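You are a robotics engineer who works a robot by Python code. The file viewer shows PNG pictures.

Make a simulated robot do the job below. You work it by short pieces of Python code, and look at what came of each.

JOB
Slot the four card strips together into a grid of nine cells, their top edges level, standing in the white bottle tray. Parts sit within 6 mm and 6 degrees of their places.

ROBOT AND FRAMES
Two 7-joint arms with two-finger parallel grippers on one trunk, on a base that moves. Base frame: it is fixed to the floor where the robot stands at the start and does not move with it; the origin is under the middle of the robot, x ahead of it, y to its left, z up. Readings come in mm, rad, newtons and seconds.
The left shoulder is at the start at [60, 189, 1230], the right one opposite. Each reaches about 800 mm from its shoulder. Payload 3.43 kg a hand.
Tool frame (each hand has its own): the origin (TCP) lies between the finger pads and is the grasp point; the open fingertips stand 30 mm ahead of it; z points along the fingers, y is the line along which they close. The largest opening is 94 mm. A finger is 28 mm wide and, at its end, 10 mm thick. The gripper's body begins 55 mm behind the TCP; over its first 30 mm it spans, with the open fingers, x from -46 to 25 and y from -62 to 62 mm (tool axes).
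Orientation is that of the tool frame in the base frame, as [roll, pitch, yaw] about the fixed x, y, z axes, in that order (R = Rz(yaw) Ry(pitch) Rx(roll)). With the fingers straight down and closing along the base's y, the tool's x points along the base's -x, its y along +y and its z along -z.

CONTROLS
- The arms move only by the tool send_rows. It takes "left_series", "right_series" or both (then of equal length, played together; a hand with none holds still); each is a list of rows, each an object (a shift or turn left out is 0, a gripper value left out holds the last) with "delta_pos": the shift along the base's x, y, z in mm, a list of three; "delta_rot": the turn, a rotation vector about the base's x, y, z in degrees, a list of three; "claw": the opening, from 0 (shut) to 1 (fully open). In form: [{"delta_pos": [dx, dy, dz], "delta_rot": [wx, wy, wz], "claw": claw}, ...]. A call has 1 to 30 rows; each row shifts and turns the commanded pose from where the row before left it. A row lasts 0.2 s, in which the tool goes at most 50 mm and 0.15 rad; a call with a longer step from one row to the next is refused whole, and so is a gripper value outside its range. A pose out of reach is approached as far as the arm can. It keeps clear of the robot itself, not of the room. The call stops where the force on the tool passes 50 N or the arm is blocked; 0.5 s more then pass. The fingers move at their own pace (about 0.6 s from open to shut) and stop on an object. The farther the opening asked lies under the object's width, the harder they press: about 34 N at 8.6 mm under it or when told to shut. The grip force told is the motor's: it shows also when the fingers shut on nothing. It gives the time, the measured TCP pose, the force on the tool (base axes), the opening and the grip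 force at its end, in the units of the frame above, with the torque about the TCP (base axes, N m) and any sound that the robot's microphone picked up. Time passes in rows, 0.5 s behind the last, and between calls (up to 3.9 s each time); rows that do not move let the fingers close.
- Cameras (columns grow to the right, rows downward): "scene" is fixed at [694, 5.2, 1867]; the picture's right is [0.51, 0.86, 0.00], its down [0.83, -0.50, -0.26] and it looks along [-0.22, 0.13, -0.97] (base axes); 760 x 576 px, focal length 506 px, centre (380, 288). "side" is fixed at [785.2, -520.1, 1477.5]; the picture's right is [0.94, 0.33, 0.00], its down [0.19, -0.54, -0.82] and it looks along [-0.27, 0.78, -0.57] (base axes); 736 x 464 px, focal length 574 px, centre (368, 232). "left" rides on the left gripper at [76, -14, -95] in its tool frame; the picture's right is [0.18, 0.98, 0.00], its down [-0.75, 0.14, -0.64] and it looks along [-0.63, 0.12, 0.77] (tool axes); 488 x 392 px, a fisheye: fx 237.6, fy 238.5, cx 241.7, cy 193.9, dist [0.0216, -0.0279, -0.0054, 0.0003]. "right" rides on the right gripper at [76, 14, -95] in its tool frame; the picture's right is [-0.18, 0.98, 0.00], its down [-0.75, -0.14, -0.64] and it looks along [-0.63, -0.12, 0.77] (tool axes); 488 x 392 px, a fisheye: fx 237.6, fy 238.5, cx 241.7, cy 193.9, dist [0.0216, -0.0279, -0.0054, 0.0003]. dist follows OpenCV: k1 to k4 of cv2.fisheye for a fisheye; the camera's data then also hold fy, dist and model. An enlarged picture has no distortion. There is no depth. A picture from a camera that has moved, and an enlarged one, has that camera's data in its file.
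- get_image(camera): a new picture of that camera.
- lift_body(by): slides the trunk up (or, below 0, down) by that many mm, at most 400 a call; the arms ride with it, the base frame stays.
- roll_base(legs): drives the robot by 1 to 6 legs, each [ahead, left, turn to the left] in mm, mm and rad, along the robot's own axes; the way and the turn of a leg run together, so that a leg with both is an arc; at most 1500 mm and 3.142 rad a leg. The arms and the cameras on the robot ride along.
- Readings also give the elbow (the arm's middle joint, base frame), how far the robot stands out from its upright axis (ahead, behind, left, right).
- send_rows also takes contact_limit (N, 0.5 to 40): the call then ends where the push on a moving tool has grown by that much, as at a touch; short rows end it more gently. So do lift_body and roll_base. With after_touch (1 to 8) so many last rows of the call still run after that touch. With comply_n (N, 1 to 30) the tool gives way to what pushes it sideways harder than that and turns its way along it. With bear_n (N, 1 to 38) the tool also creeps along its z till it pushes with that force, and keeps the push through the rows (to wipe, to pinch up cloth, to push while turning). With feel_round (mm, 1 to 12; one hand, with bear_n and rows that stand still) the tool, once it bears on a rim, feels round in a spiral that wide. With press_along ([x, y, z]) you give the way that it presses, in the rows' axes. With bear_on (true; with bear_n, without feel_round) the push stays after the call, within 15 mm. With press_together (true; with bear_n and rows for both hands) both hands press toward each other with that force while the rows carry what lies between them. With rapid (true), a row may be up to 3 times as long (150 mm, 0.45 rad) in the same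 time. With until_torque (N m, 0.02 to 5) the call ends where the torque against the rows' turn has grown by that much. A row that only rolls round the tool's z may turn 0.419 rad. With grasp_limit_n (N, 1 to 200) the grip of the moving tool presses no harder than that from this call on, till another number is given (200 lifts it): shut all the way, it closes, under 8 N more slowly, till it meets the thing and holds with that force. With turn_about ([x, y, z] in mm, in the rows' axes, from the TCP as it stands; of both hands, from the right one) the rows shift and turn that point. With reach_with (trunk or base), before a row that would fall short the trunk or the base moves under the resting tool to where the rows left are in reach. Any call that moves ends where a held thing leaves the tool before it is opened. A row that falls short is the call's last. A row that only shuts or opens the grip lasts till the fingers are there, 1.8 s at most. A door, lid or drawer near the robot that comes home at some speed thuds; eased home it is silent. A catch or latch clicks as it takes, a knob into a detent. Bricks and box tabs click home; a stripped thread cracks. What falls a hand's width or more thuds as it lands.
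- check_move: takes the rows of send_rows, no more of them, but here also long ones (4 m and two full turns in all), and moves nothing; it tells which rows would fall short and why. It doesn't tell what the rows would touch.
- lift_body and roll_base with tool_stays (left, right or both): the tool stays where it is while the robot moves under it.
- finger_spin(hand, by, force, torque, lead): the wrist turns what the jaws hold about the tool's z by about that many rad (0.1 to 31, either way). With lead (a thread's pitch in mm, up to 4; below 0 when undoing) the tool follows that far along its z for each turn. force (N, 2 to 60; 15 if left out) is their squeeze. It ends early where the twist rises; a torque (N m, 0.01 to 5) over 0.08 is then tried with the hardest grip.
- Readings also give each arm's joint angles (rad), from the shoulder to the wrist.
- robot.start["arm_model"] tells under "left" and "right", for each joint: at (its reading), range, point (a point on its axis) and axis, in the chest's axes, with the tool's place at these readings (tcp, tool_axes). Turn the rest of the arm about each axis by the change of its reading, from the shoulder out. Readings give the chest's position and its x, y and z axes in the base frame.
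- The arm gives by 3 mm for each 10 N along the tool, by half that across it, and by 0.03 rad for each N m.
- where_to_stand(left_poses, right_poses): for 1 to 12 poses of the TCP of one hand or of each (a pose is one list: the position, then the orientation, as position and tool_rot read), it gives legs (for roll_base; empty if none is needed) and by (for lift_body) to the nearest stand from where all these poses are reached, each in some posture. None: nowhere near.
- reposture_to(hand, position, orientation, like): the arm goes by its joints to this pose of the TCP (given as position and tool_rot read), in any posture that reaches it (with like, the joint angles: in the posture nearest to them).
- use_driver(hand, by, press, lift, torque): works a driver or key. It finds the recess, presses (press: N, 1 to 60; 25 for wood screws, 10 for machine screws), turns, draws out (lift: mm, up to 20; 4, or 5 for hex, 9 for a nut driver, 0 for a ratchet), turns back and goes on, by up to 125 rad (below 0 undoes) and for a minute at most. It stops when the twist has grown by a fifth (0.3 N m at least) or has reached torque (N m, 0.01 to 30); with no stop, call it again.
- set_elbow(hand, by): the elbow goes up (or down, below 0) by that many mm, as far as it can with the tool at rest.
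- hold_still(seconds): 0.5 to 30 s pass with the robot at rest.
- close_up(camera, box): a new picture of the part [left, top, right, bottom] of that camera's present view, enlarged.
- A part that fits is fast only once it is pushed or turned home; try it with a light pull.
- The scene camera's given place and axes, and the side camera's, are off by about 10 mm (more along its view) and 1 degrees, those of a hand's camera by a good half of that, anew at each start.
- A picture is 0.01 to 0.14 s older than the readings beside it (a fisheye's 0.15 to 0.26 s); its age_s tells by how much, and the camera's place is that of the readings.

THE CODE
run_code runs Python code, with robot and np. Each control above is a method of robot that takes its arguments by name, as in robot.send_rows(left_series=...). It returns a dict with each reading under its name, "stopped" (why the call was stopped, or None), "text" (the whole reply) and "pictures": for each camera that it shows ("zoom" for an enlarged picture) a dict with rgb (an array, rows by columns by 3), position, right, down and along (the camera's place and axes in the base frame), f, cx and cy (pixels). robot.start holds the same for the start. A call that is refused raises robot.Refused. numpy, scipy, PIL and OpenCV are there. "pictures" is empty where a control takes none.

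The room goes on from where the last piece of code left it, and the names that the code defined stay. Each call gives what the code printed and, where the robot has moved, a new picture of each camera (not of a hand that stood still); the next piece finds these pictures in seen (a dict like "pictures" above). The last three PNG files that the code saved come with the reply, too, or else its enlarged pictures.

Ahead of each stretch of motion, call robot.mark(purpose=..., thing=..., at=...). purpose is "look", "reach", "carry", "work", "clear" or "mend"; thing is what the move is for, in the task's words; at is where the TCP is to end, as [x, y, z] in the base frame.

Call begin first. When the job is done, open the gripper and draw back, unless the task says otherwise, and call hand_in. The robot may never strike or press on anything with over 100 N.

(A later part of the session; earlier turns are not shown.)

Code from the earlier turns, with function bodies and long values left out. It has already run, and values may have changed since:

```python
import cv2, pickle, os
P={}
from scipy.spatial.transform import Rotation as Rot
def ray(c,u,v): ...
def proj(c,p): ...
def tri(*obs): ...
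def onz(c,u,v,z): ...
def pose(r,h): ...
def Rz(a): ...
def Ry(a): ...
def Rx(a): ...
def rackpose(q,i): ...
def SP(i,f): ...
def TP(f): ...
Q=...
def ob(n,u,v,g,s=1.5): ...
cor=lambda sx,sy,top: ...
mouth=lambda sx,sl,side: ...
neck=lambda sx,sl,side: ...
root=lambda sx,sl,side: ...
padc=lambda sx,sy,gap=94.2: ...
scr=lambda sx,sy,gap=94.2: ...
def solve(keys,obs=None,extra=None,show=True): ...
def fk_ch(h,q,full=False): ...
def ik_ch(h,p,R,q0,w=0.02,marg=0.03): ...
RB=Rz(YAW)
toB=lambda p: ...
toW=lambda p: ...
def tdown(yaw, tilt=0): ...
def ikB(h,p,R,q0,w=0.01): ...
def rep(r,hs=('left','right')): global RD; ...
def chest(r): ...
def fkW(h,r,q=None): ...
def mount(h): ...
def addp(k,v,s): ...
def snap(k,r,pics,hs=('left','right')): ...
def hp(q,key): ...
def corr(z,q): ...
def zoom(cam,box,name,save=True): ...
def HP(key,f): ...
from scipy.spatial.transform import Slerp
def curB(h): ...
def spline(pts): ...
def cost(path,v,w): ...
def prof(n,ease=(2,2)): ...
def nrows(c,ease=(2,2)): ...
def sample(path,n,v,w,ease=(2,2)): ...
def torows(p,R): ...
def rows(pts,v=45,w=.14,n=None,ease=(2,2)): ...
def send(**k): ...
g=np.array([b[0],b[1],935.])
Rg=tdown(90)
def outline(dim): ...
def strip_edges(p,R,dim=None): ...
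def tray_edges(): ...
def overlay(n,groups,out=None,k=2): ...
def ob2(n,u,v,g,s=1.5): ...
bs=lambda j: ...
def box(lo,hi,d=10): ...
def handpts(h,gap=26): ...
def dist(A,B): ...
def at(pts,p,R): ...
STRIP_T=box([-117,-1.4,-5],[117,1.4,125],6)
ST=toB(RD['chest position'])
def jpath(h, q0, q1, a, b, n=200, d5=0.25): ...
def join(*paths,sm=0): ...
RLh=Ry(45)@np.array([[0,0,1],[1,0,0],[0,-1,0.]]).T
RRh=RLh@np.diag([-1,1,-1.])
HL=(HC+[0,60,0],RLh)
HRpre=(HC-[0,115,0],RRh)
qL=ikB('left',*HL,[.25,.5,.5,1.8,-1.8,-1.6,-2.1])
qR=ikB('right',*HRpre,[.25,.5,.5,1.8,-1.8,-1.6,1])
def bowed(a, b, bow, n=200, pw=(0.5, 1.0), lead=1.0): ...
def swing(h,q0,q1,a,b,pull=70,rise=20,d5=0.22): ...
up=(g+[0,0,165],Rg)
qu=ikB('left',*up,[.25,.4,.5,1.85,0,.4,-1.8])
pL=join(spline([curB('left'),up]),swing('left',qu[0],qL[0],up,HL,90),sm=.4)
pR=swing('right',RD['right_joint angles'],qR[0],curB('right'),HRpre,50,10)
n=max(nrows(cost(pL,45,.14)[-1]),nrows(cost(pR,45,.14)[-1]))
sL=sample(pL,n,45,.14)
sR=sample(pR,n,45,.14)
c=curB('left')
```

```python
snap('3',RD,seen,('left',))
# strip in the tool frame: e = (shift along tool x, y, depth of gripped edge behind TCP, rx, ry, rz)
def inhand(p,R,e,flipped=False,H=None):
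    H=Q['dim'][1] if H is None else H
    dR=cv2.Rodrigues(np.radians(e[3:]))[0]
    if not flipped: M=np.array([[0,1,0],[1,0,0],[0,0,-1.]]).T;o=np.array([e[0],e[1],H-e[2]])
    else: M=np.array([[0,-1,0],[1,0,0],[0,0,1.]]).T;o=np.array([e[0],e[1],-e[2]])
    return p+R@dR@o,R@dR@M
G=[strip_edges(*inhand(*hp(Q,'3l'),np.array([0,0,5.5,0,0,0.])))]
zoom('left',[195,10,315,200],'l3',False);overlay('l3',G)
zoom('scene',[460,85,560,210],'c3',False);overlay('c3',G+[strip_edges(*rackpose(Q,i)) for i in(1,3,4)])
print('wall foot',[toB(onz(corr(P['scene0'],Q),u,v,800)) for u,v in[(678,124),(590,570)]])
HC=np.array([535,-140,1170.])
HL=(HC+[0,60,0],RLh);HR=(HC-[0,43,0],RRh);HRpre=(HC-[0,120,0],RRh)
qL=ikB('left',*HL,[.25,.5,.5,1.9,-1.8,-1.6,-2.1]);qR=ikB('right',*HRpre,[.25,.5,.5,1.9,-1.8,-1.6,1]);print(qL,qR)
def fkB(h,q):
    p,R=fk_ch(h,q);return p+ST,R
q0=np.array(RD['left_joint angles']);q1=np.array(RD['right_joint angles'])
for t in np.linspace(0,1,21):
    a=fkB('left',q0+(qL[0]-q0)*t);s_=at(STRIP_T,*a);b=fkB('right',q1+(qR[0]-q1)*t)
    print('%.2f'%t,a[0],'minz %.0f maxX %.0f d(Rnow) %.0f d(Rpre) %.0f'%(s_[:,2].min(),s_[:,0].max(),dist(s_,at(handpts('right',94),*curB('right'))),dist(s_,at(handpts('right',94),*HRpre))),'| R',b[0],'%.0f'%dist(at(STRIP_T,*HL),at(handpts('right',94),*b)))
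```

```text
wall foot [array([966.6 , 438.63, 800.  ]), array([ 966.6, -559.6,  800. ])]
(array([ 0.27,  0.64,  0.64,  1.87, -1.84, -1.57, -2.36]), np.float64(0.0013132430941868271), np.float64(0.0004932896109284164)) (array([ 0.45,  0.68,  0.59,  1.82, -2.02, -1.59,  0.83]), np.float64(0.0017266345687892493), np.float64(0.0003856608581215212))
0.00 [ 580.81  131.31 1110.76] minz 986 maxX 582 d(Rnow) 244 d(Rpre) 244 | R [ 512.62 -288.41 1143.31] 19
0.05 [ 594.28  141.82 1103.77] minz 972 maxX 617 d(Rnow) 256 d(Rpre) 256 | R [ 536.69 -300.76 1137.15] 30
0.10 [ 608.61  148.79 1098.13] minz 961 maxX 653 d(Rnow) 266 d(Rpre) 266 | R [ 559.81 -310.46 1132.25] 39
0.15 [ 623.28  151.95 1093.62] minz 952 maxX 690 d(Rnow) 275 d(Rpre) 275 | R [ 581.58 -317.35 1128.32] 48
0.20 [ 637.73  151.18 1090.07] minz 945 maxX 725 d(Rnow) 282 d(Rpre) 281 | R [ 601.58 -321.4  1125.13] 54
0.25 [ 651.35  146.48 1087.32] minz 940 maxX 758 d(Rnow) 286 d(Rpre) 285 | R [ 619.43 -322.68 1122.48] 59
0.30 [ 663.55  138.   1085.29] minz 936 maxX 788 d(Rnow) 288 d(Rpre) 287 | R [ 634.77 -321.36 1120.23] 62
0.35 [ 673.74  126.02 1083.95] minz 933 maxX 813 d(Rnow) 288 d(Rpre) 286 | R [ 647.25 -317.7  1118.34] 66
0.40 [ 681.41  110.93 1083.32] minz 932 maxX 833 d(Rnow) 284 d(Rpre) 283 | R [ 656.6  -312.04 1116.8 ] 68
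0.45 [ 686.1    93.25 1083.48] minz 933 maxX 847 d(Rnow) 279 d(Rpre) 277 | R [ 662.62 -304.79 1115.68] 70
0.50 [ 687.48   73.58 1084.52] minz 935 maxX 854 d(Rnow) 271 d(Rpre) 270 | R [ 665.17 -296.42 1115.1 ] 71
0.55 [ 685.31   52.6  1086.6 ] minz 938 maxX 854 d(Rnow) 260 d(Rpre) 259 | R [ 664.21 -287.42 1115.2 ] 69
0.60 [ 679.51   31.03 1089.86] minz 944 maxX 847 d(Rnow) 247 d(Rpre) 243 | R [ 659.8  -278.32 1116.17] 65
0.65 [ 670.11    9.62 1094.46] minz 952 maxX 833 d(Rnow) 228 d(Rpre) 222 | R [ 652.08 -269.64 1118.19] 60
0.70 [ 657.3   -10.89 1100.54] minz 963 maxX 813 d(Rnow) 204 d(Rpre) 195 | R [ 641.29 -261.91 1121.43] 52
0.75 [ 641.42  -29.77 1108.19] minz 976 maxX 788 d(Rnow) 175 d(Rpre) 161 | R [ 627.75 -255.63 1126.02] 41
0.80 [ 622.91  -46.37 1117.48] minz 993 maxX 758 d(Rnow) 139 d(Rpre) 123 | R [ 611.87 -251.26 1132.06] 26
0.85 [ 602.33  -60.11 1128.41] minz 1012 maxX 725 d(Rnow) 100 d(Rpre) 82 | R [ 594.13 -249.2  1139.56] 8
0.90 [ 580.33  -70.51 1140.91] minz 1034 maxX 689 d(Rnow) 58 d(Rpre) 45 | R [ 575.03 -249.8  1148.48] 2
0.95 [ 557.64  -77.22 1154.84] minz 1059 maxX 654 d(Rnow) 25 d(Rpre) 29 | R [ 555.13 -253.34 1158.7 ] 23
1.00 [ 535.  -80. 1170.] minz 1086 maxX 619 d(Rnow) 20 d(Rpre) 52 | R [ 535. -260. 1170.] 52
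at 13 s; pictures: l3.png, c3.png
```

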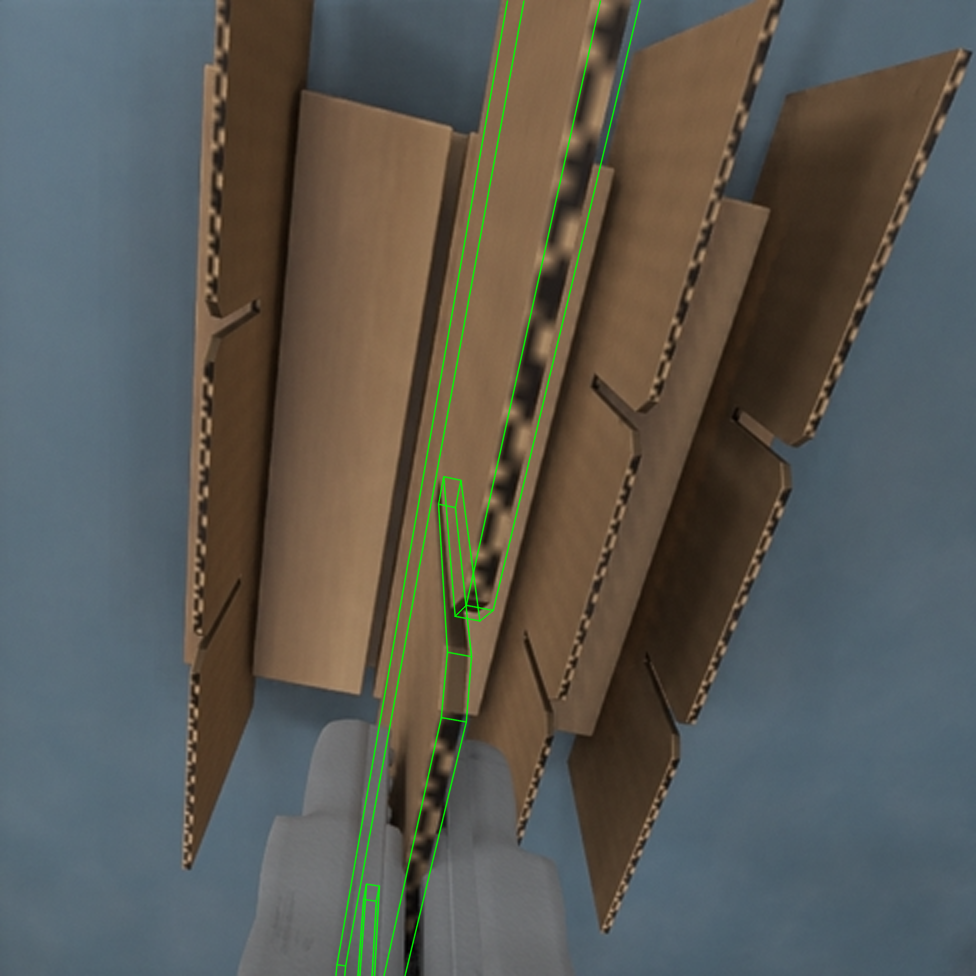

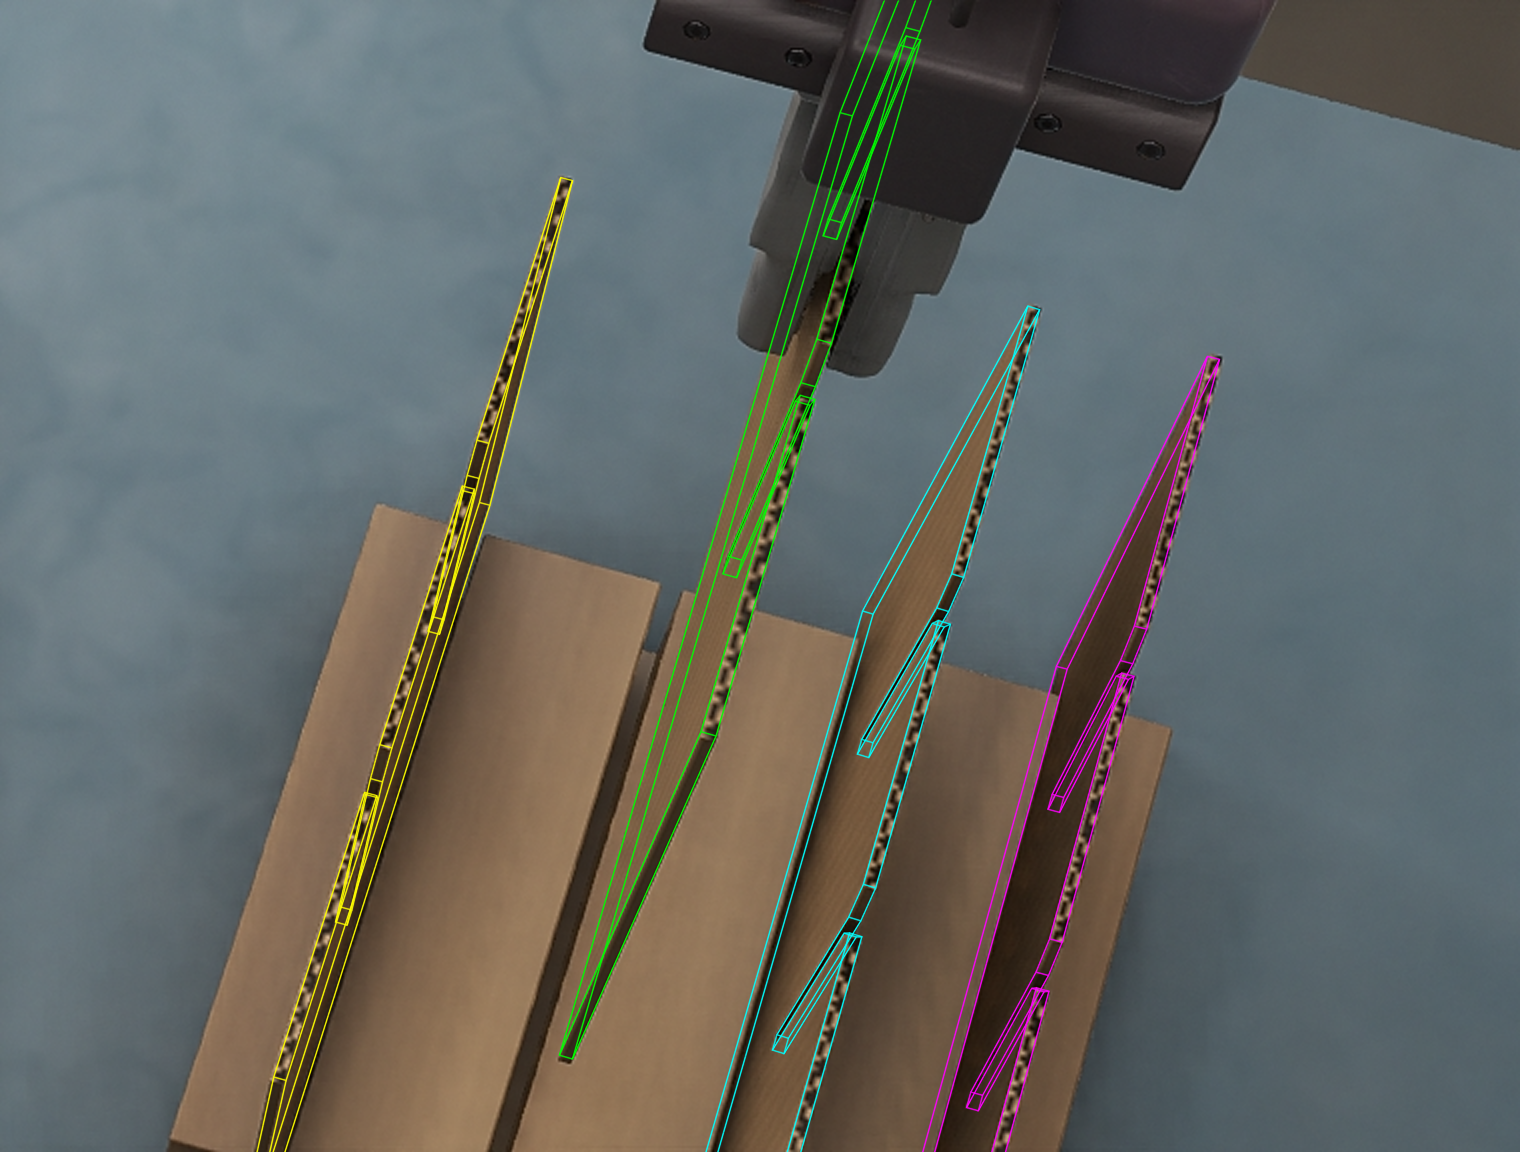

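```python
HC=np.array([535,-140,1235.])
HL=(HC+[0,60,0],RLh);HR=(HC-[0,43,0],RRh);HRpre=(HC-[0,120,0],RRh)
qL=ikB('left',*HL,[.25,.4,.5,2,-1.8,-1.6,-2.1]);qR=ikB('right',*HRpre,[.25,.4,.5,2,-1.8,-1.6,1]);print(qL,qR)
STRIP_S=box([-1.4,-117,0],[1.4,117,130],6)
def rackpts(ids): return np.vstack([at(STRIP_S,toB(rackpose(Q,i)[0]),RB.T@rackpose(Q,i)[1]) for i in ids])
RK=rackpts((1,3,4))
for t in np.linspace(0,1,21):
    a=fkB('left',q0+(qL[0]-q0)*t);s_=at(STRIP_T,*a);b=fkB('right',q1+(qR[0]-q1)*t)
    print('%.2f'%t,a[0],'minz %.0f maxX %.0f d(rack) %.0f d(Rpre) %.0f'%(s_[:,2].min(),s_[:,0].max(),dist(s_,RK),dist(s_,at(handpts('right',94),*HRpre))),'| R',b[0])
```

```text
(array([ 0.27,  0.45,  0.57,  2.01, -1.84, -1.6 , -2.24]), np.float64(0.0006854691912014106), np.float64(0.00025531042756175235)) (array([ 0.45,  0.49,  0.53,  1.95, -2.02, -1.65,  0.95]), np.float64(0.0014602188218316076), np.float64(0.0002587014131123304))
0.00 [ 580.81  131.31 1110.76] minz 986 maxX 582 d(rack) 68 d(Rpre) 252 | R [ 512.62 -288.41 1143.31]
0.05 [ 594.87  141.93 1107.21] minz 975 maxX 618 d(rack) 52 d(Rpre) 266 | R [ 537.09 -300.63 1139.73]
0.10 [ 609.87  148.97 1105.31] minz 968 maxX 655 d(rack) 39 d(Rpre) 278 | R [ 560.67 -310.11 1137.86]
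0.15 [ 625.26  152.15 1104.83] minz 963 maxX 692 d(rack) 27 d(Rpre) 287 | R [ 582.91 -316.72 1137.38]
0.20 [ 640.44  151.34 1105.54] minz 960 maxX 728 d(rack) 21 d(Rpre) 293 | R [ 603.37 -320.41 1138.03]
0.25 [ 654.79  146.55 1107.27] minz 960 maxX 762 d(rack) 23 d(Rpre) 297 | R [ 621.64 -321.29 1139.53]
0.30 [ 667.66  137.93 1109.86] minz 961 maxX 793 d(rack) 25 d(Rpre) 297 | R [ 637.34 -319.53 1141.7 ]
0.35 [ 678.47  125.77 1113.2 ] minz 963 maxX 819 d(rack) 24 d(Rpre) 295 | R [ 650.12 -315.41 1144.37]
0.40 [ 686.66  110.48 1117.23] minz 967 maxX 839 d(rack) 28 d(Rpre) 291 | R [ 659.71 -309.32 1147.46]
0.45 [ 691.78   92.59 1121.94] minz 973 maxX 854 d(rack) 34 d(Rpre) 283 | R [ 665.89 -301.68 1150.92]
0.50 [ 693.46   72.72 1127.35] minz 979 maxX 861 d(rack) 49 d(Rpre) 273 | R [ 668.52 -292.98 1154.78]
0.55 [ 691.47   51.57 1133.52] minz 988 maxX 862 d(rack) 71 d(Rpre) 262 | R [ 667.56 -283.75 1159.09]
0.60 [ 685.68   29.87 1140.52] minz 998 maxX 855 d(rack) 98 d(Rpre) 246 | R [ 663.06 -274.54 1163.96]
0.65 [ 676.14    8.39 1148.45] minz 1010 maxX 841 d(rack) 123 d(Rpre) 225 | R [ 655.17 -265.89 1169.5 ]
0.70 [ 663.02  -12.11 1157.39] minz 1023 maxX 821 d(rack) 146 d(Rpre) 198 | R [ 644.13 -258.34 1175.84]
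0.75 [ 646.64  -30.93 1167.44] minz 1039 maxX 796 d(rack) 165 d(Rpre) 165 | R [ 630.25 -252.37 1183.1 ]
0.80 [ 627.44  -47.4  1178.66] minz 1057 maxX 765 d(rack) 176 d(Rpre) 125 | R [ 613.96 -248.46 1191.37]
0.85 [ 605.99  -60.94 1191.07] minz 1077 maxX 731 d(rack) 188 d(Rpre) 84 | R [ 595.74 -246.98 1200.71]
0.90 [ 582.93  -71.1  1204.64] minz 1100 maxX 694 d(rack) 204 d(Rpre) 45 | R [ 576.12 -248.27 1211.14]
0.95 [ 559.01  -77.52 1219.33] minz 1124 maxX 656 d(rack) 222 d(Rpre) 29 | R [ 555.67 -252.56 1222.6 ]
1.00 [ 535.  -80. 1235.] minz 1151 maxX 619 d(rack) 241 d(Rpre) 52 | R [ 535. -260. 1235.]
at 13 s; pictures: none, as the robot has not moved
```

```python
def repo(h,pb,like):
    r=robot.reposture_to(hand=h,position=toW(pb[0]).tolist(),orientation=Rot.from_matrix(RB@pb[1]).as_euler('xyz').tolist(),like=[float(x) for x in like]);rep(r);return r
robot.mark(purpose='reach',thing='card strip',at=toW(HR[0]).tolist())
r=repo('right',HRpre,qR[0])
if r['stopped'] is None and np.linalg.norm(curB('right')[0]-HRpre[0])<8:
    robot.mark(purpose='carry',thing='card strip',at=toW(HL[0]).tolist())
    r=repo('left',HL,qL[0])
print(r['text'])
```

```text
t 16.4 stopped None chest [ 197.43 -140.42 1300.1 ] base [237.9, 22.4, 0.704]
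left B [ 582.58  132.68 1110.2 ] x [0.0, 1.0, 0.002] z [0.002, 0.002, -1.0] F [ 0.01 -0.14  0.6 ] M [0.01 0.02 0.  ] gap 6.3 34.0 q [0.251, 0.309, 0.457, 1.911, -0.002, 0.463, -1.82]
right B [ 535.81 -260.6  1233.6 ] x [-0.707, -0.001, -0.707] z [0.002, 1.0, -0.004] F [ 0.77  0.13 -0.2 ] M [-0.01 -0.    0.04] gap 94.2 0.1 q [0.454, 0.494, 0.508, 1.965, -2.019, -1.644, 0.944]
Traceback (most recent call last):
  File "code25", line 8, in <module>
    r=repo('left',HL,qL[0])
  File "code25", line 3, in repo
    r=robot.reposture_to(hand=h,position=toW(pb[0]).tolist(),orientation=Rot.from_matrix(RB@pb[1]).as_euler('xyz').tolist(),like=[float(x) for x in like]);rep(r);return r
Refused: it found no way there; nothing moved
at 16 s; pictures: scene, right, side
```

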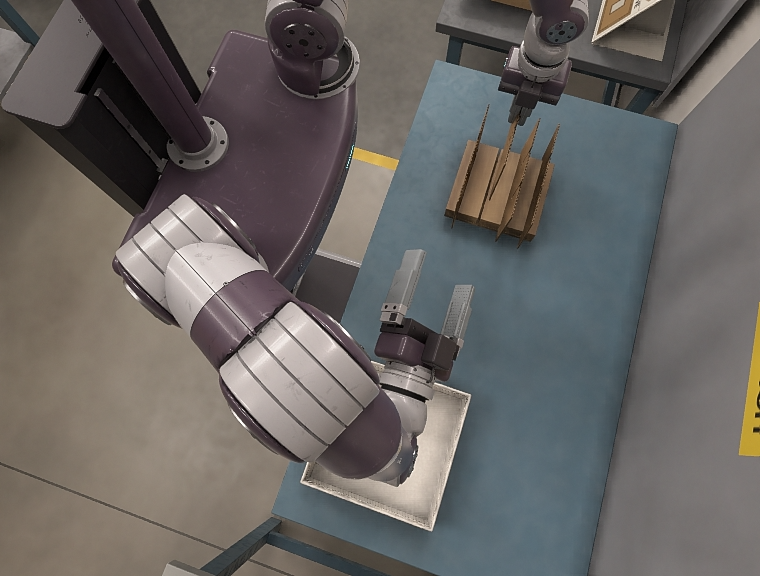

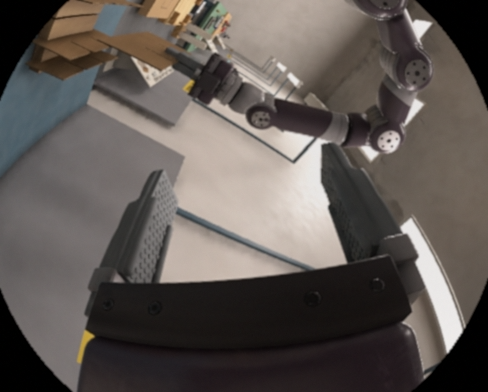

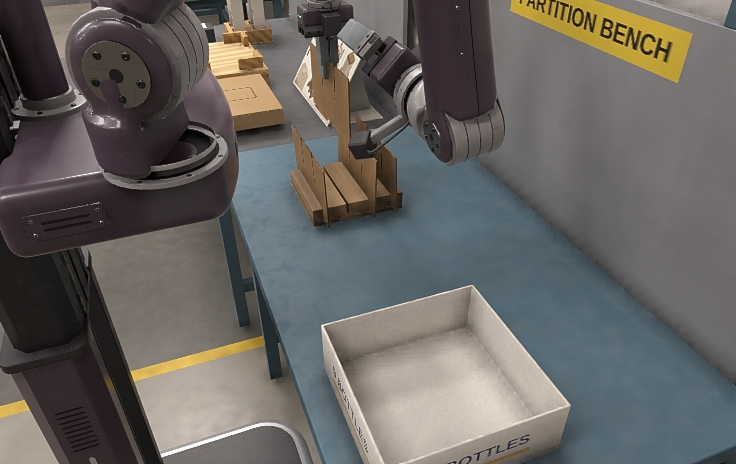

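```python
def simL(tgt,seed,RKp,held=STRIP_T):
    q=ikB('left',*tgt,seed);q0=np.array(RD['left_joint angles']);o=[]
    hr=at(handpts('right',94),*curB('right'))
    for t in np.linspace(0,1,21):
        a=fkB('left',q0+(q[0]-q0)*t);s_=at(held,*a);o.append([dist(s_,RKp),966-s_[:,0].max(),dist(s_,hr),a[0][2]])
    return q,np.min(o,0)
for off in([0,70,0],[0,70,30],[-30,100,40]):
    tg=(HL[0]+off,RLh);q,m=simL(tg,qL[0],RK);print(off,q,m)
    if m[0]<15 or m[1]<50: continue
    try:
        r=repo('left',tg,q[0]);break
    except robot.Refused as e: print('refused',e)
```

```text
[0, 70, 0] (array([ 0.49,  0.5 ,  0.53,  1.92, -2.05, -1.66, -2.18]), np.float64(0.0014739037867556042), np.float64(0.00028248520708438416)) [  23.89   95.55   96.11 1107.21]
refused it found no way there; nothing moved
[0, 70, 30] (array([ 0.49,  0.42,  0.49,  1.97, -2.04, -1.7 , -2.12]), np.float64(0.0014814858102263039), np.float64(0.00029602194595001877)) [  30.3    90.26   98.08 1110.1 ]
refused it found no way there; nothing moved
[-30, 100, 40] (array([ 0.62,  0.37,  0.5 ,  2.01, -2.17, -1.73, -2.13]), np.float64(0.0023396970419283826), np.float64(0.00023325289747073828)) [  31.58  102.82  125.38 1110.61]
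refused it found no way there; nothing moved
at 16 s; pictures: scene, side
```

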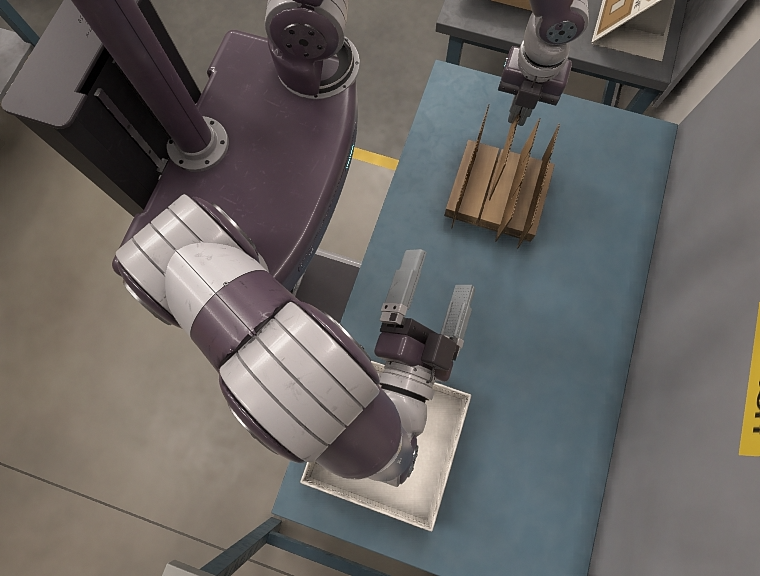

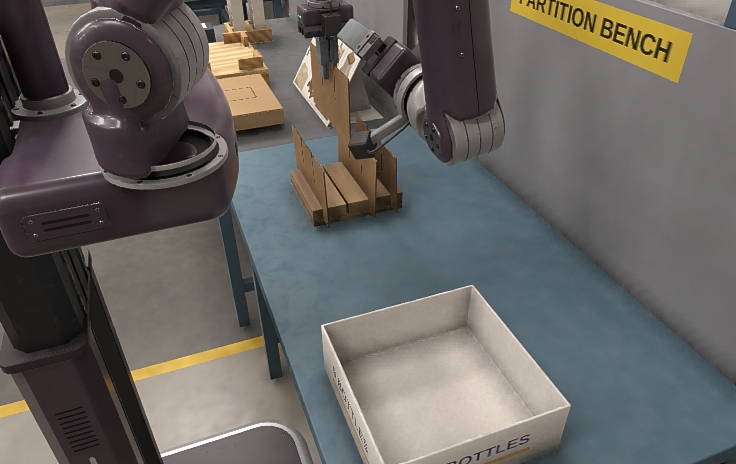

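```python
def margin(h,rw,es=(-1,-.6,-.3,0,.3,.6,1),az=None,**other):
    out=[]
    for e in es:
        a=[dict(x) for x in rw];a[0]['delta_rot']=(np.array(a[0]['delta_rot'])+toW([e,0,0])).tolist()
        t=robot.check_move(**{h+'_series':a},**other)['text'];out.append('ok' if t.startswith('every') else t.split('(')[0].split('row')[-1].strip()[:12])
    return out
for pull,d5 in((90,.22),(50,.22),(90,.3),(50,.3),(20,.3),(50,.15)):
    pL=swing('left',RD['left_joint angles'],qL[0],curB('left'),HL,pull,10,d5)
    n=nrows(cost(pL,45,.145)[-1]);sL=sample(pL,n,45,.145)
    S_=[at(STRIP_T,sL[0][i],sL[1][i].as_matrix()) for i in range(n+1)];hr=at(handpts('right',94),*curB('right'))
    print(pull,d5,n,'rack %.0f wall %.0f R %.0f'%(min(dist(s_,RK) for s_ in S_),966-max(s_[:,0].max() for s_ in S_),min(dist(s_,hr) for s_ in S_)),margin('left',torows(*sL)))
```

```text
90 0.22 22 rack 42 wall 160 R 28 ['6, 7, 8, 9, ', '6, 7, 8, 9, ', 'ok', 'ok', 'ok', 'ok', '5, 6, 7, 8, ']
50 0.22 22 rack 38 wall 125 R 28 ['6, 7, 8, 9, ', '6, 7, 8, 9, ', 'ok', 'ok', 'ok', 'ok', 'ok']
90 0.3 23 rack 42 wall 153 R 28 ['5, 6, 7, 8, ', '5, 6, 7, 8, ', 'ok', 'ok', 'ok', 'ok', '5, 7, 8, 9, ']
50 0.3 23 rack 38 wall 120 R 28 ['6, 7, 8, 9, ', '6, 7, 8, 9, ', 'ok', 'ok', 'ok', 'ok', 'ok']
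20 0.3 23 rack 39 wall 94 R 28 ['7, 8, 9, 10,', '7, 8, 9, 10,', 'ok', 'ok', 'ok', 'ok', 'ok']
50 0.15 22 rack 38 wall 129 R 28 ['7, 8, 9, 10,', '7, 8, 9, 10,', 'ok', 'ok', 'ok', 'ok', 'ok']
at 16 s; pictures: scene, side
```

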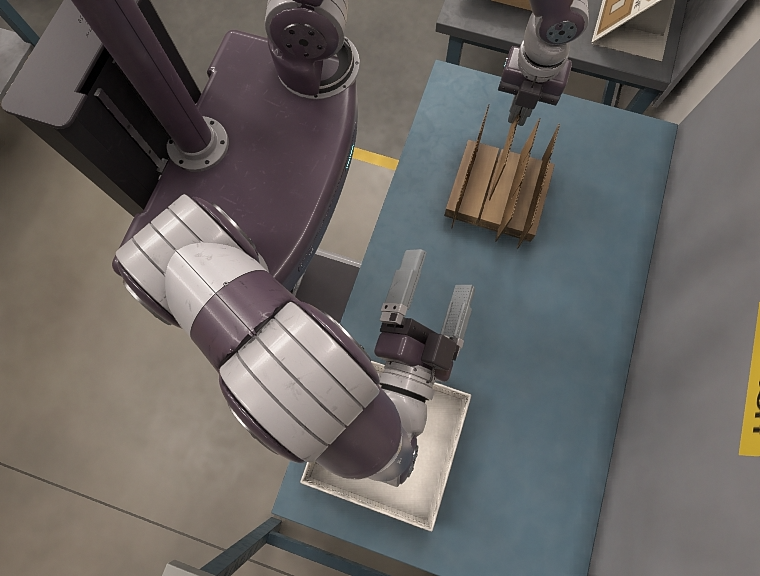

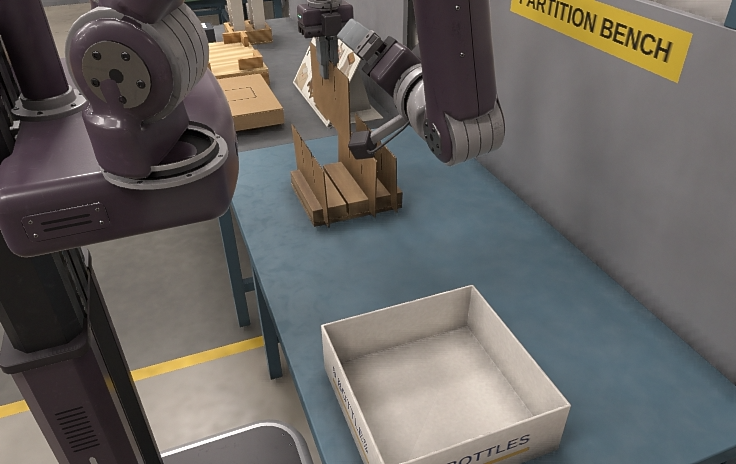

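```python
def bias(path,e,a=.1,b=.5):
    p,R=path;t=np.linspace(0,1,len(p));s=np.interp(t,[0,a,b,1],[0,1,1,0])
    return p,Rot.from_euler('x',(e*s)[:,None],degrees=True)*R
pL=bias(swing('left',RD['left_joint angles'],qL[0],curB('left'),HL,55,10,.2),.35)
n=nrows(cost(pL,45,.145)[-1]);sL=sample(pL,n,45,.145);rw=torows(*sL)
print(margin('left',rw))
robot.mark(purpose='carry',thing='card strip',at=toW(HL[0]).tolist())
r=send(left_series=rw[:7])
if r['left_joint angles'][5]<-0.1 and robot.check_move(left_series=rw[7:])['text'].startswith('every'):
    r=send(left_series=rw[7:],right_series=[dict(claw=32/94)]*len(rw[7:]))
```

```text
['6, 7, 8, 9, ', 'ok', 'ok', 'ok', 'ok', 'ok', 'ok']
t 19.0 stopped None chest [ 197.23 -140.51 1300.1 ] base [237.9, 22.4, 0.704]
left B [ 645.13  129.59 1130.2 ] x [0.342, 0.878, 0.336] z [0.62, 0.058, -0.782] F [-0.31 -0.52  0.8 ] M [-0.    0.01 -0.01] gap 6.3 33.8 q [0.262, 0.099, 0.733, 2.012, -0.281, -0.384, -2.011]
right B [ 535.84 -260.11 1233.8 ] x [-0.707, -0.001, -0.707] z [0.002, 1.0, -0.004] F [ 0.41  0.18 -0.5 ] M [ 0.   -0.01 -0.01] gap 94.2 0.1 q [0.452, 0.492, 0.506, 1.967, -2.018, -1.644, 0.946]
>> left joints allow a turn about the tool's z of: [1.396, -5.061]
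t 22.6 stopped None chest [ 197.24 -140.65 1300.1 ] base [237.9, 22.4, 0.704]
left B [ 535.47  -80.42 1234.5 ] x [0.709, -0.01, 0.705] z [-0.009, -1.0, -0.006] F [ 0.98 -0.7   0.3 ] M [0.03 0.02 0.  ] gap 6.3 33.6 q [0.269, 0.284, 0.806, 1.854, -1.841, -1.618, -2.162]
right B [ 535.32 -260.72 1234.  ] x [-0.707, 0.001, -0.708] z [0.003, 1.0, -0.002] F [-0.61 -0.4  -0.6 ] M [-0.01  0.01 -0.02] gap 31.6 0.0 q [0.454, 0.492, 0.508, 1.967, -2.019, -1.646, 0.942]
>> left joints allow a turn about the tool's z of: [0.873, -5.236]
>> right joints allow a turn about the tool's z of: [2.094, -4.189]
at 23 s; pictures: scene, right, left, side
```

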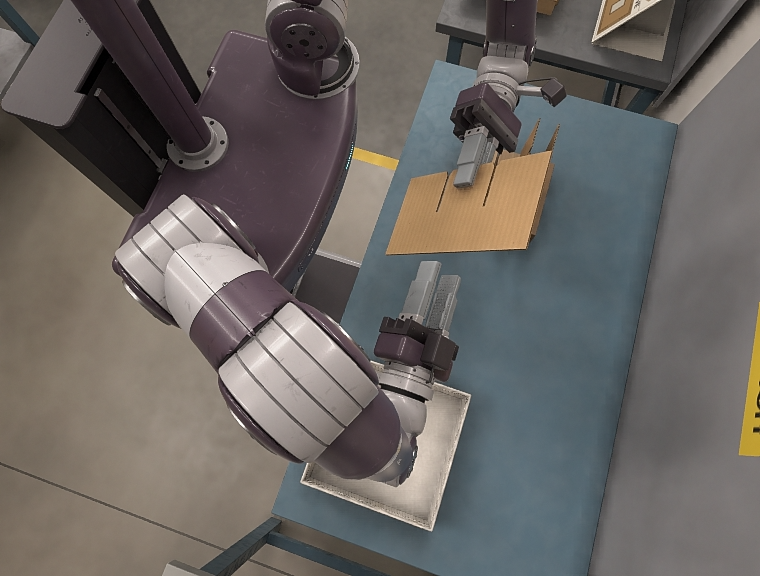

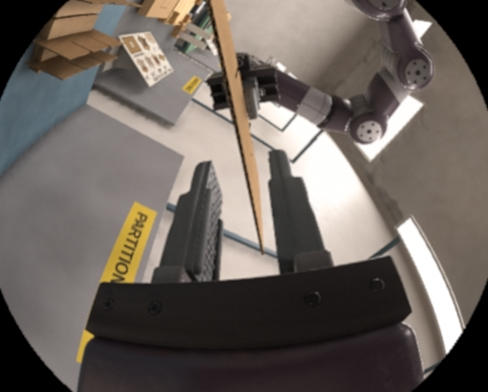

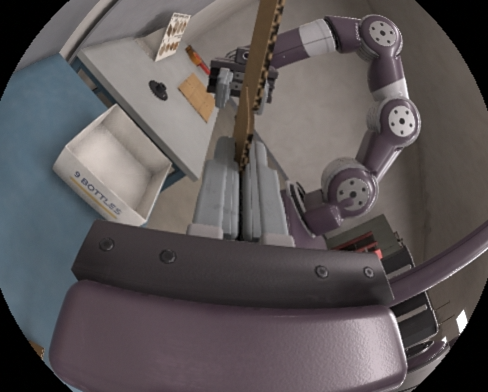

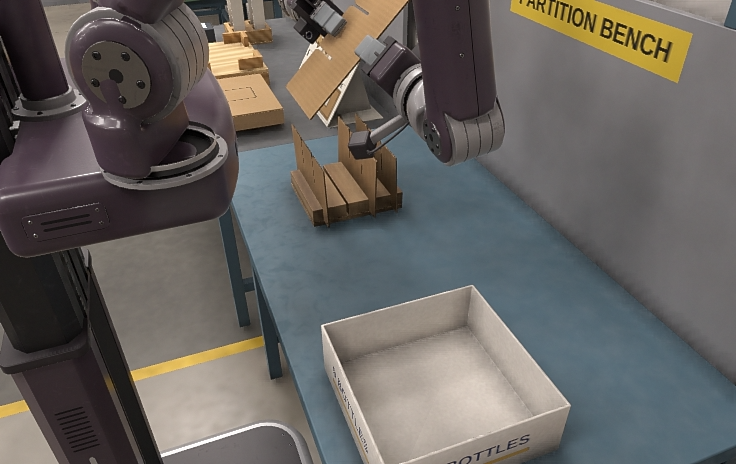

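```python
snap('4',RD,seen)
addp('gB1L',[0,0,5.5,0,0,0],[1,.3,1,.3,.5,.3])
G=[strip_edges(*inhand(*hp(Q,'4l'),Q['gB1L']))]
zoom('scene',[380,135,560,275],'c4',False);overlay('c4',G)
zoom('right',[190,0,290,140],'r4',False);overlay('r4',G)
zoom('right',[190,140,310,265],'r4b',False);overlay('r4b',G)
```

```text
at 23 s; pictures: c4.png, r4.png, r4b.png
```

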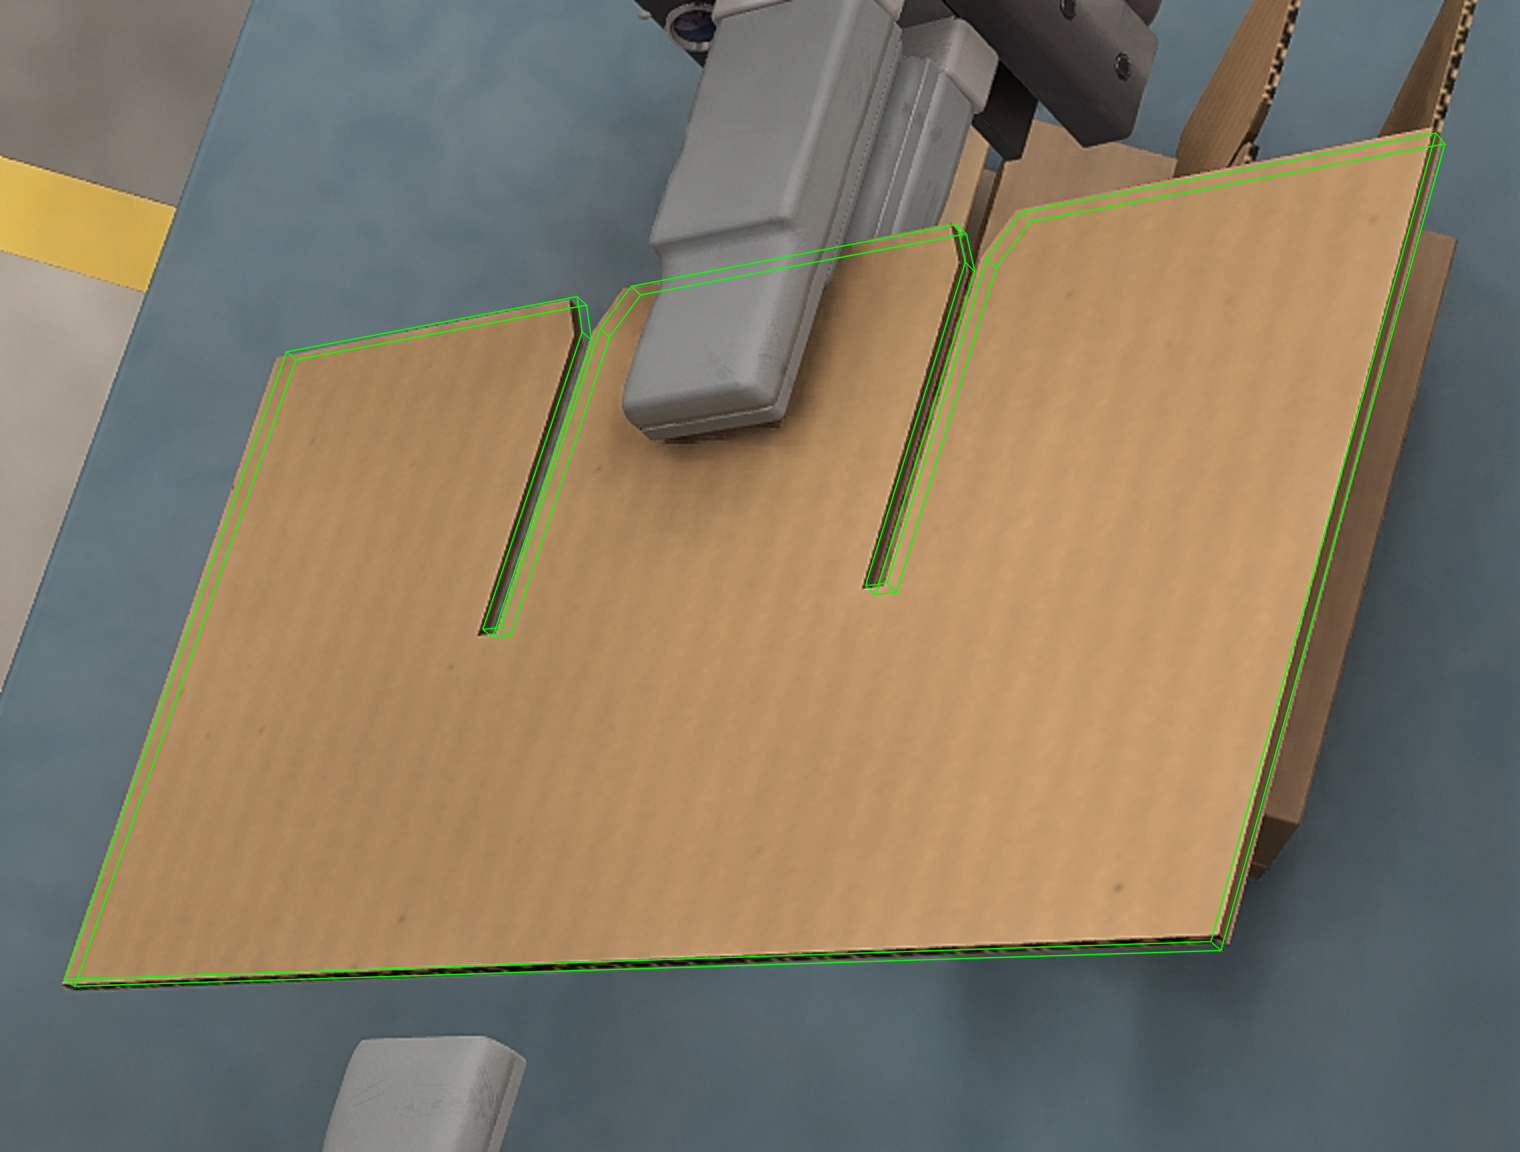

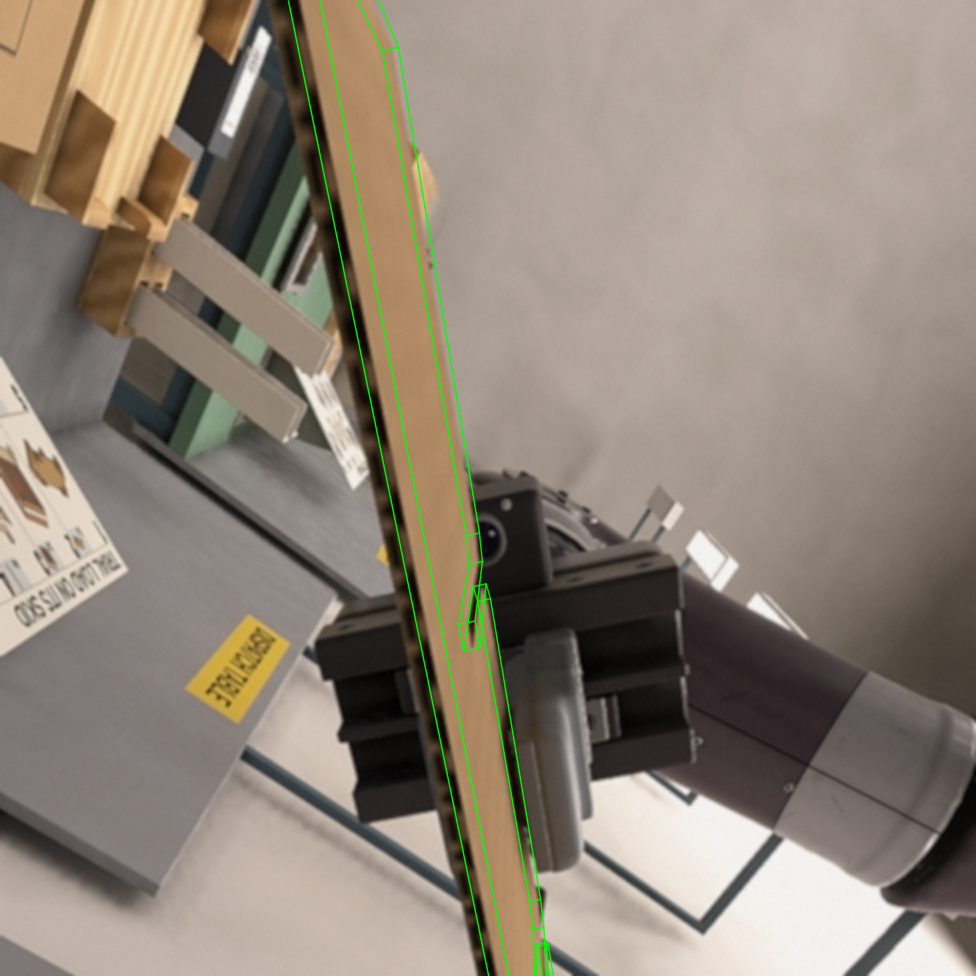

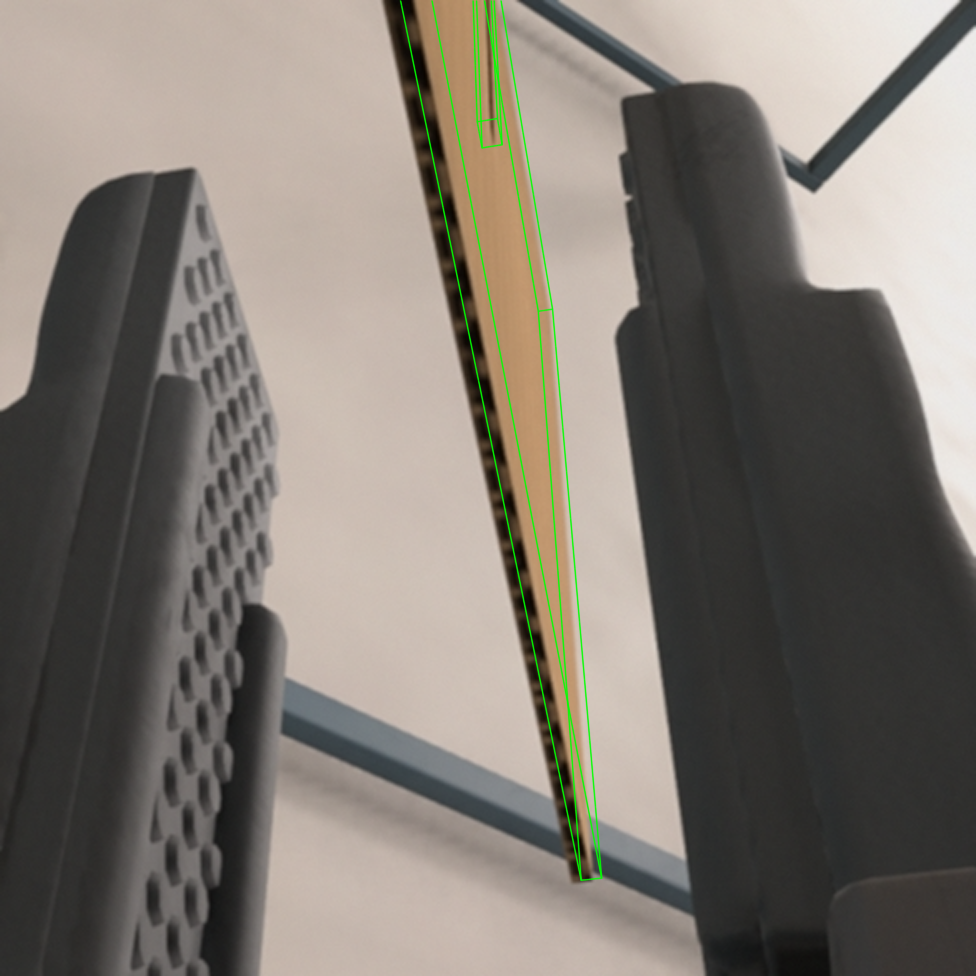

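```python
def GP(key,gk,f,flipped=False):
    def g(q):
        p,R=inhand(*hp(q,key),q[gk],flipped,q['dim'][1]);return p+R@np.array(f(*q['dim']))
    return g
for a,f in[((278,356),cor(1,-1,1)),((62,984),cor(1,-1,0)),((1214,934),cor(1,1,0)),((1430,129),cor(1,1,1)),((570,299),mouth(1,-1,-1)),((625,288),mouth(1,-1,1)),((950,225),mouth(1,1,-1)),((1016,212),mouth(1,1,1)),((477,636),root(1,-1,-1)),((862,587),root(1,1,-1))]:
    ob2('c4',*a,GP('4l','gB1L',f),1)
ob2('r4b',573,884,GP('4l','gB1L',cor(-1,1,0)));ob2('r4b',593,882,GP('4l','gB1L',cor(1,1,0)));ob2('r4',390,47,GP('4l','gB1L',cor(1,-1,1)),2.5)
ob2('r4b',195,167,HP('4r',padc(1,-1,31.6)),2);ob2('r4b',621,97,HP('4r',padc(1,1,31.6)),2)
ob2('l3',440,713,GP('3l','gB1L',mouth(-1,1,-1)));ob2('l3',465,717,GP('3l','gB1L',mouth(1,1,-1)))
ob2('c3',566,1062,GP('3l','gB1L',cor(0,-1,0)),1);ob2('c3',710,738,GP('3l','gB1L',cor(0,-1,1)),1)
for j,a in enumerate([(696,30),(797,57),(1047,123),(1150,150)]):ob2('c3',*a,HP('3l',bs(j)),1)
ob2('l3',187,869,SP(1,cor(0,-1,1)),1);ob2('l3',606,933,SP(4,cor(0,-1,1)),1);ob2('l3',965,50,SP(4,cor(0,1,1)),1)
_=solve(list(Q))
def toolfor(ps,Rs,e,flipped,Rnear):
    # tool pose (world) that holds the strip (ps,Rs) with grip e; of the two ways round, the one nearest Rnear
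    o,M=inhand(np.zeros(3),np.eye(3),np.array(e,float),flipped);best=None
    for S_ in(np.eye(3),np.diag([-1,-1,1.])):
        R=Rs@S_@M.T;d=Rot.from_matrix(R@Rnear.T).magnitude()
        if best is None or d<best[0]:best=(d,ps-R@o,R)
    return best[1:]
B_=lambda pw:(toB(pw[0]),RB.T@pw[1])
tg=B_(toolfor(*inhand(*hp(Q,'4l'),Q['gB1L']),[0,0,20,0,0,0],True,hp(Q,'4r')[1]));c=B_(hp(Q,'4r'));print(tg,c)
rw=rows([c,tg],v=30,ease=(1,2))
robot.mark(purpose='reach',thing='card strip',at=toW(tg[0]).tolist())
r=send(right_series=rw+[dict(),dict(claw=0)])
```

```text
cam_side [ 5.4   9.05 -5.19 -0.22 -0.38  0.48] +- [0.91 0.98 1.15 0.05 0.05 0.07]
cam_scene [-0.68  2.43 12.24  0.83 -0.65  0.73] +- [0.93 0.89 0.96 0.06 0.06 0.05]
cam_left [ 2.18  1.47 -3.7  -0.03 -0.06 -0.06] +- [0.27 0.38 0.46 0.1  0.09 0.09]
cam_right [-0.83 -7.45  0.75  0.81 -0.15 -0.07] +- [0.31 0.52 0.6  0.15 0.1  0.1 ]
dim [234.67 130.08   2.72  39.85   4.05  12.19   7.83  66.74] +- [0.35 0.32 0.08 0.11 0.12 0.1  0.21 0.27]
z0 [810.62] +- [0.55]
st1 [320.79 444.94  40.08  -1.96] +- [0.47 0.48 0.09 0.2 ]
st2 [359.26 477.29  40.04   1.66] +- [0.43 0.45 0.09 0.17]
st3 [397.23 509.08  40.11   1.79] +- [0.46 0.46 0.12 0.19]
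st4 [435.35 541.12  40.15  -2.05] +- [0.55 0.52 0.16 0.25]
tray [700.28   0.61  39.74 246.3  889.77 804.22   4.04] +- [0.58 0.55 0.1  0.58 0.94 2.43 0.72]
pad [13.68  0.81 29.79] +- [0.18 0.17 0.39]
scr [  7.56  63.21 -48.85] +- [0.09 0.26 0.5 ]
h0l [ 0.03 -0.83  0.11 -0.03  0.05  0.04] +- [0.27 0.33 0.31 0.06 0.06 0.06]
h0r [-0.   -0.21  0.36  0.01  0.    0.01] +- [0.41 0.44 0.46 0.07 0.07 0.07]
h1l [ 0.6   0.57  0.21  0.05 -0.03 -0.03] +- [0.29 0.36 0.41 0.06 0.06 0.06]
h1r [-0.16  0.16 -0.32 -0.01 -0.   -0.  ] +- [0.33 0.36 0.4  0.07 0.07 0.07]
h2l [-0.12  0.26  0.07 -0.03  0.03  0.02] +- [0.29 0.32 0.33 0.07 0.07 0.06]
bs [-24.37  21.63  39.41 -64.58] +- [0.25 0.13 0.12 0.55]
h3l [ 0.16  0.34 -0.3  -0.02 -0.06 -0.01] +- [0.29 0.34 0.41 0.06 0.07 0.06]
h4l [-0.12 -0.17 -0.27 -0.   -0.02  0.03] +- [0.34 0.37 0.41 0.07 0.07 0.07]
h4r [-0.36 -0.19  0.18  0.    0.    0.02] +- [0.44 0.46 0.43 0.07 0.07 0.07]
gB1L [-0.17  0.11  4.75  0.18  0.24 -0.12] +- [0.26 0.19 0.48 0.13 0.12 0.1 ]
rms 0.5184470812289461
r1_rack [161. 444.] [-3.14 -1.36]
l3 [482.25  24.75] [-0.23  2.05]
(array([ 534.43, -185.85, 1233.62]), array([[-0.71, -0.7 ,  0.  ],
       [ 0.  , -0.  ,  1.  ],
       [-0.7 ,  0.71,  0.01]])) (array([ 534.84, -260.28, 1234.93]), array([[-0.71, -0.71,  0.  ],
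       [-0.  ,  0.  ,  1.  ],
       [-0.71,  0.71, -0.  ]]))
t 24.3 stopped None chest [ 197.36 -140.36 1300.1 ] base [237.9, 22.4, 0.704]
left B [ 535.79  -80.04 1234.6 ] x [0.709, -0.01, 0.705] z [-0.009, -1.0, -0.006] F [-0.06  0.7   0.5 ] M [ 0.05 -0.04  0.01] gap 6.3 34.2 q [0.269, 0.283, 0.806, 1.854, -1.841, -1.618, -2.162]
right B [ 533.89 -186.34 1233.1 ] x [-0.71, 0.003, -0.704] z [-0.001, 1.0, 0.006] F [-0.78  0.01 -0.2 ] M [0.03 0.02 0.  ] gap 6.4 33.8 q [0.216, 0.457, 0.548, 2.039, -1.787, -1.599, 0.883]
>> right joints allow a turn about the tool's z of: [2.094, -4.189]
at 24 s; pictures: scene, right, side
```

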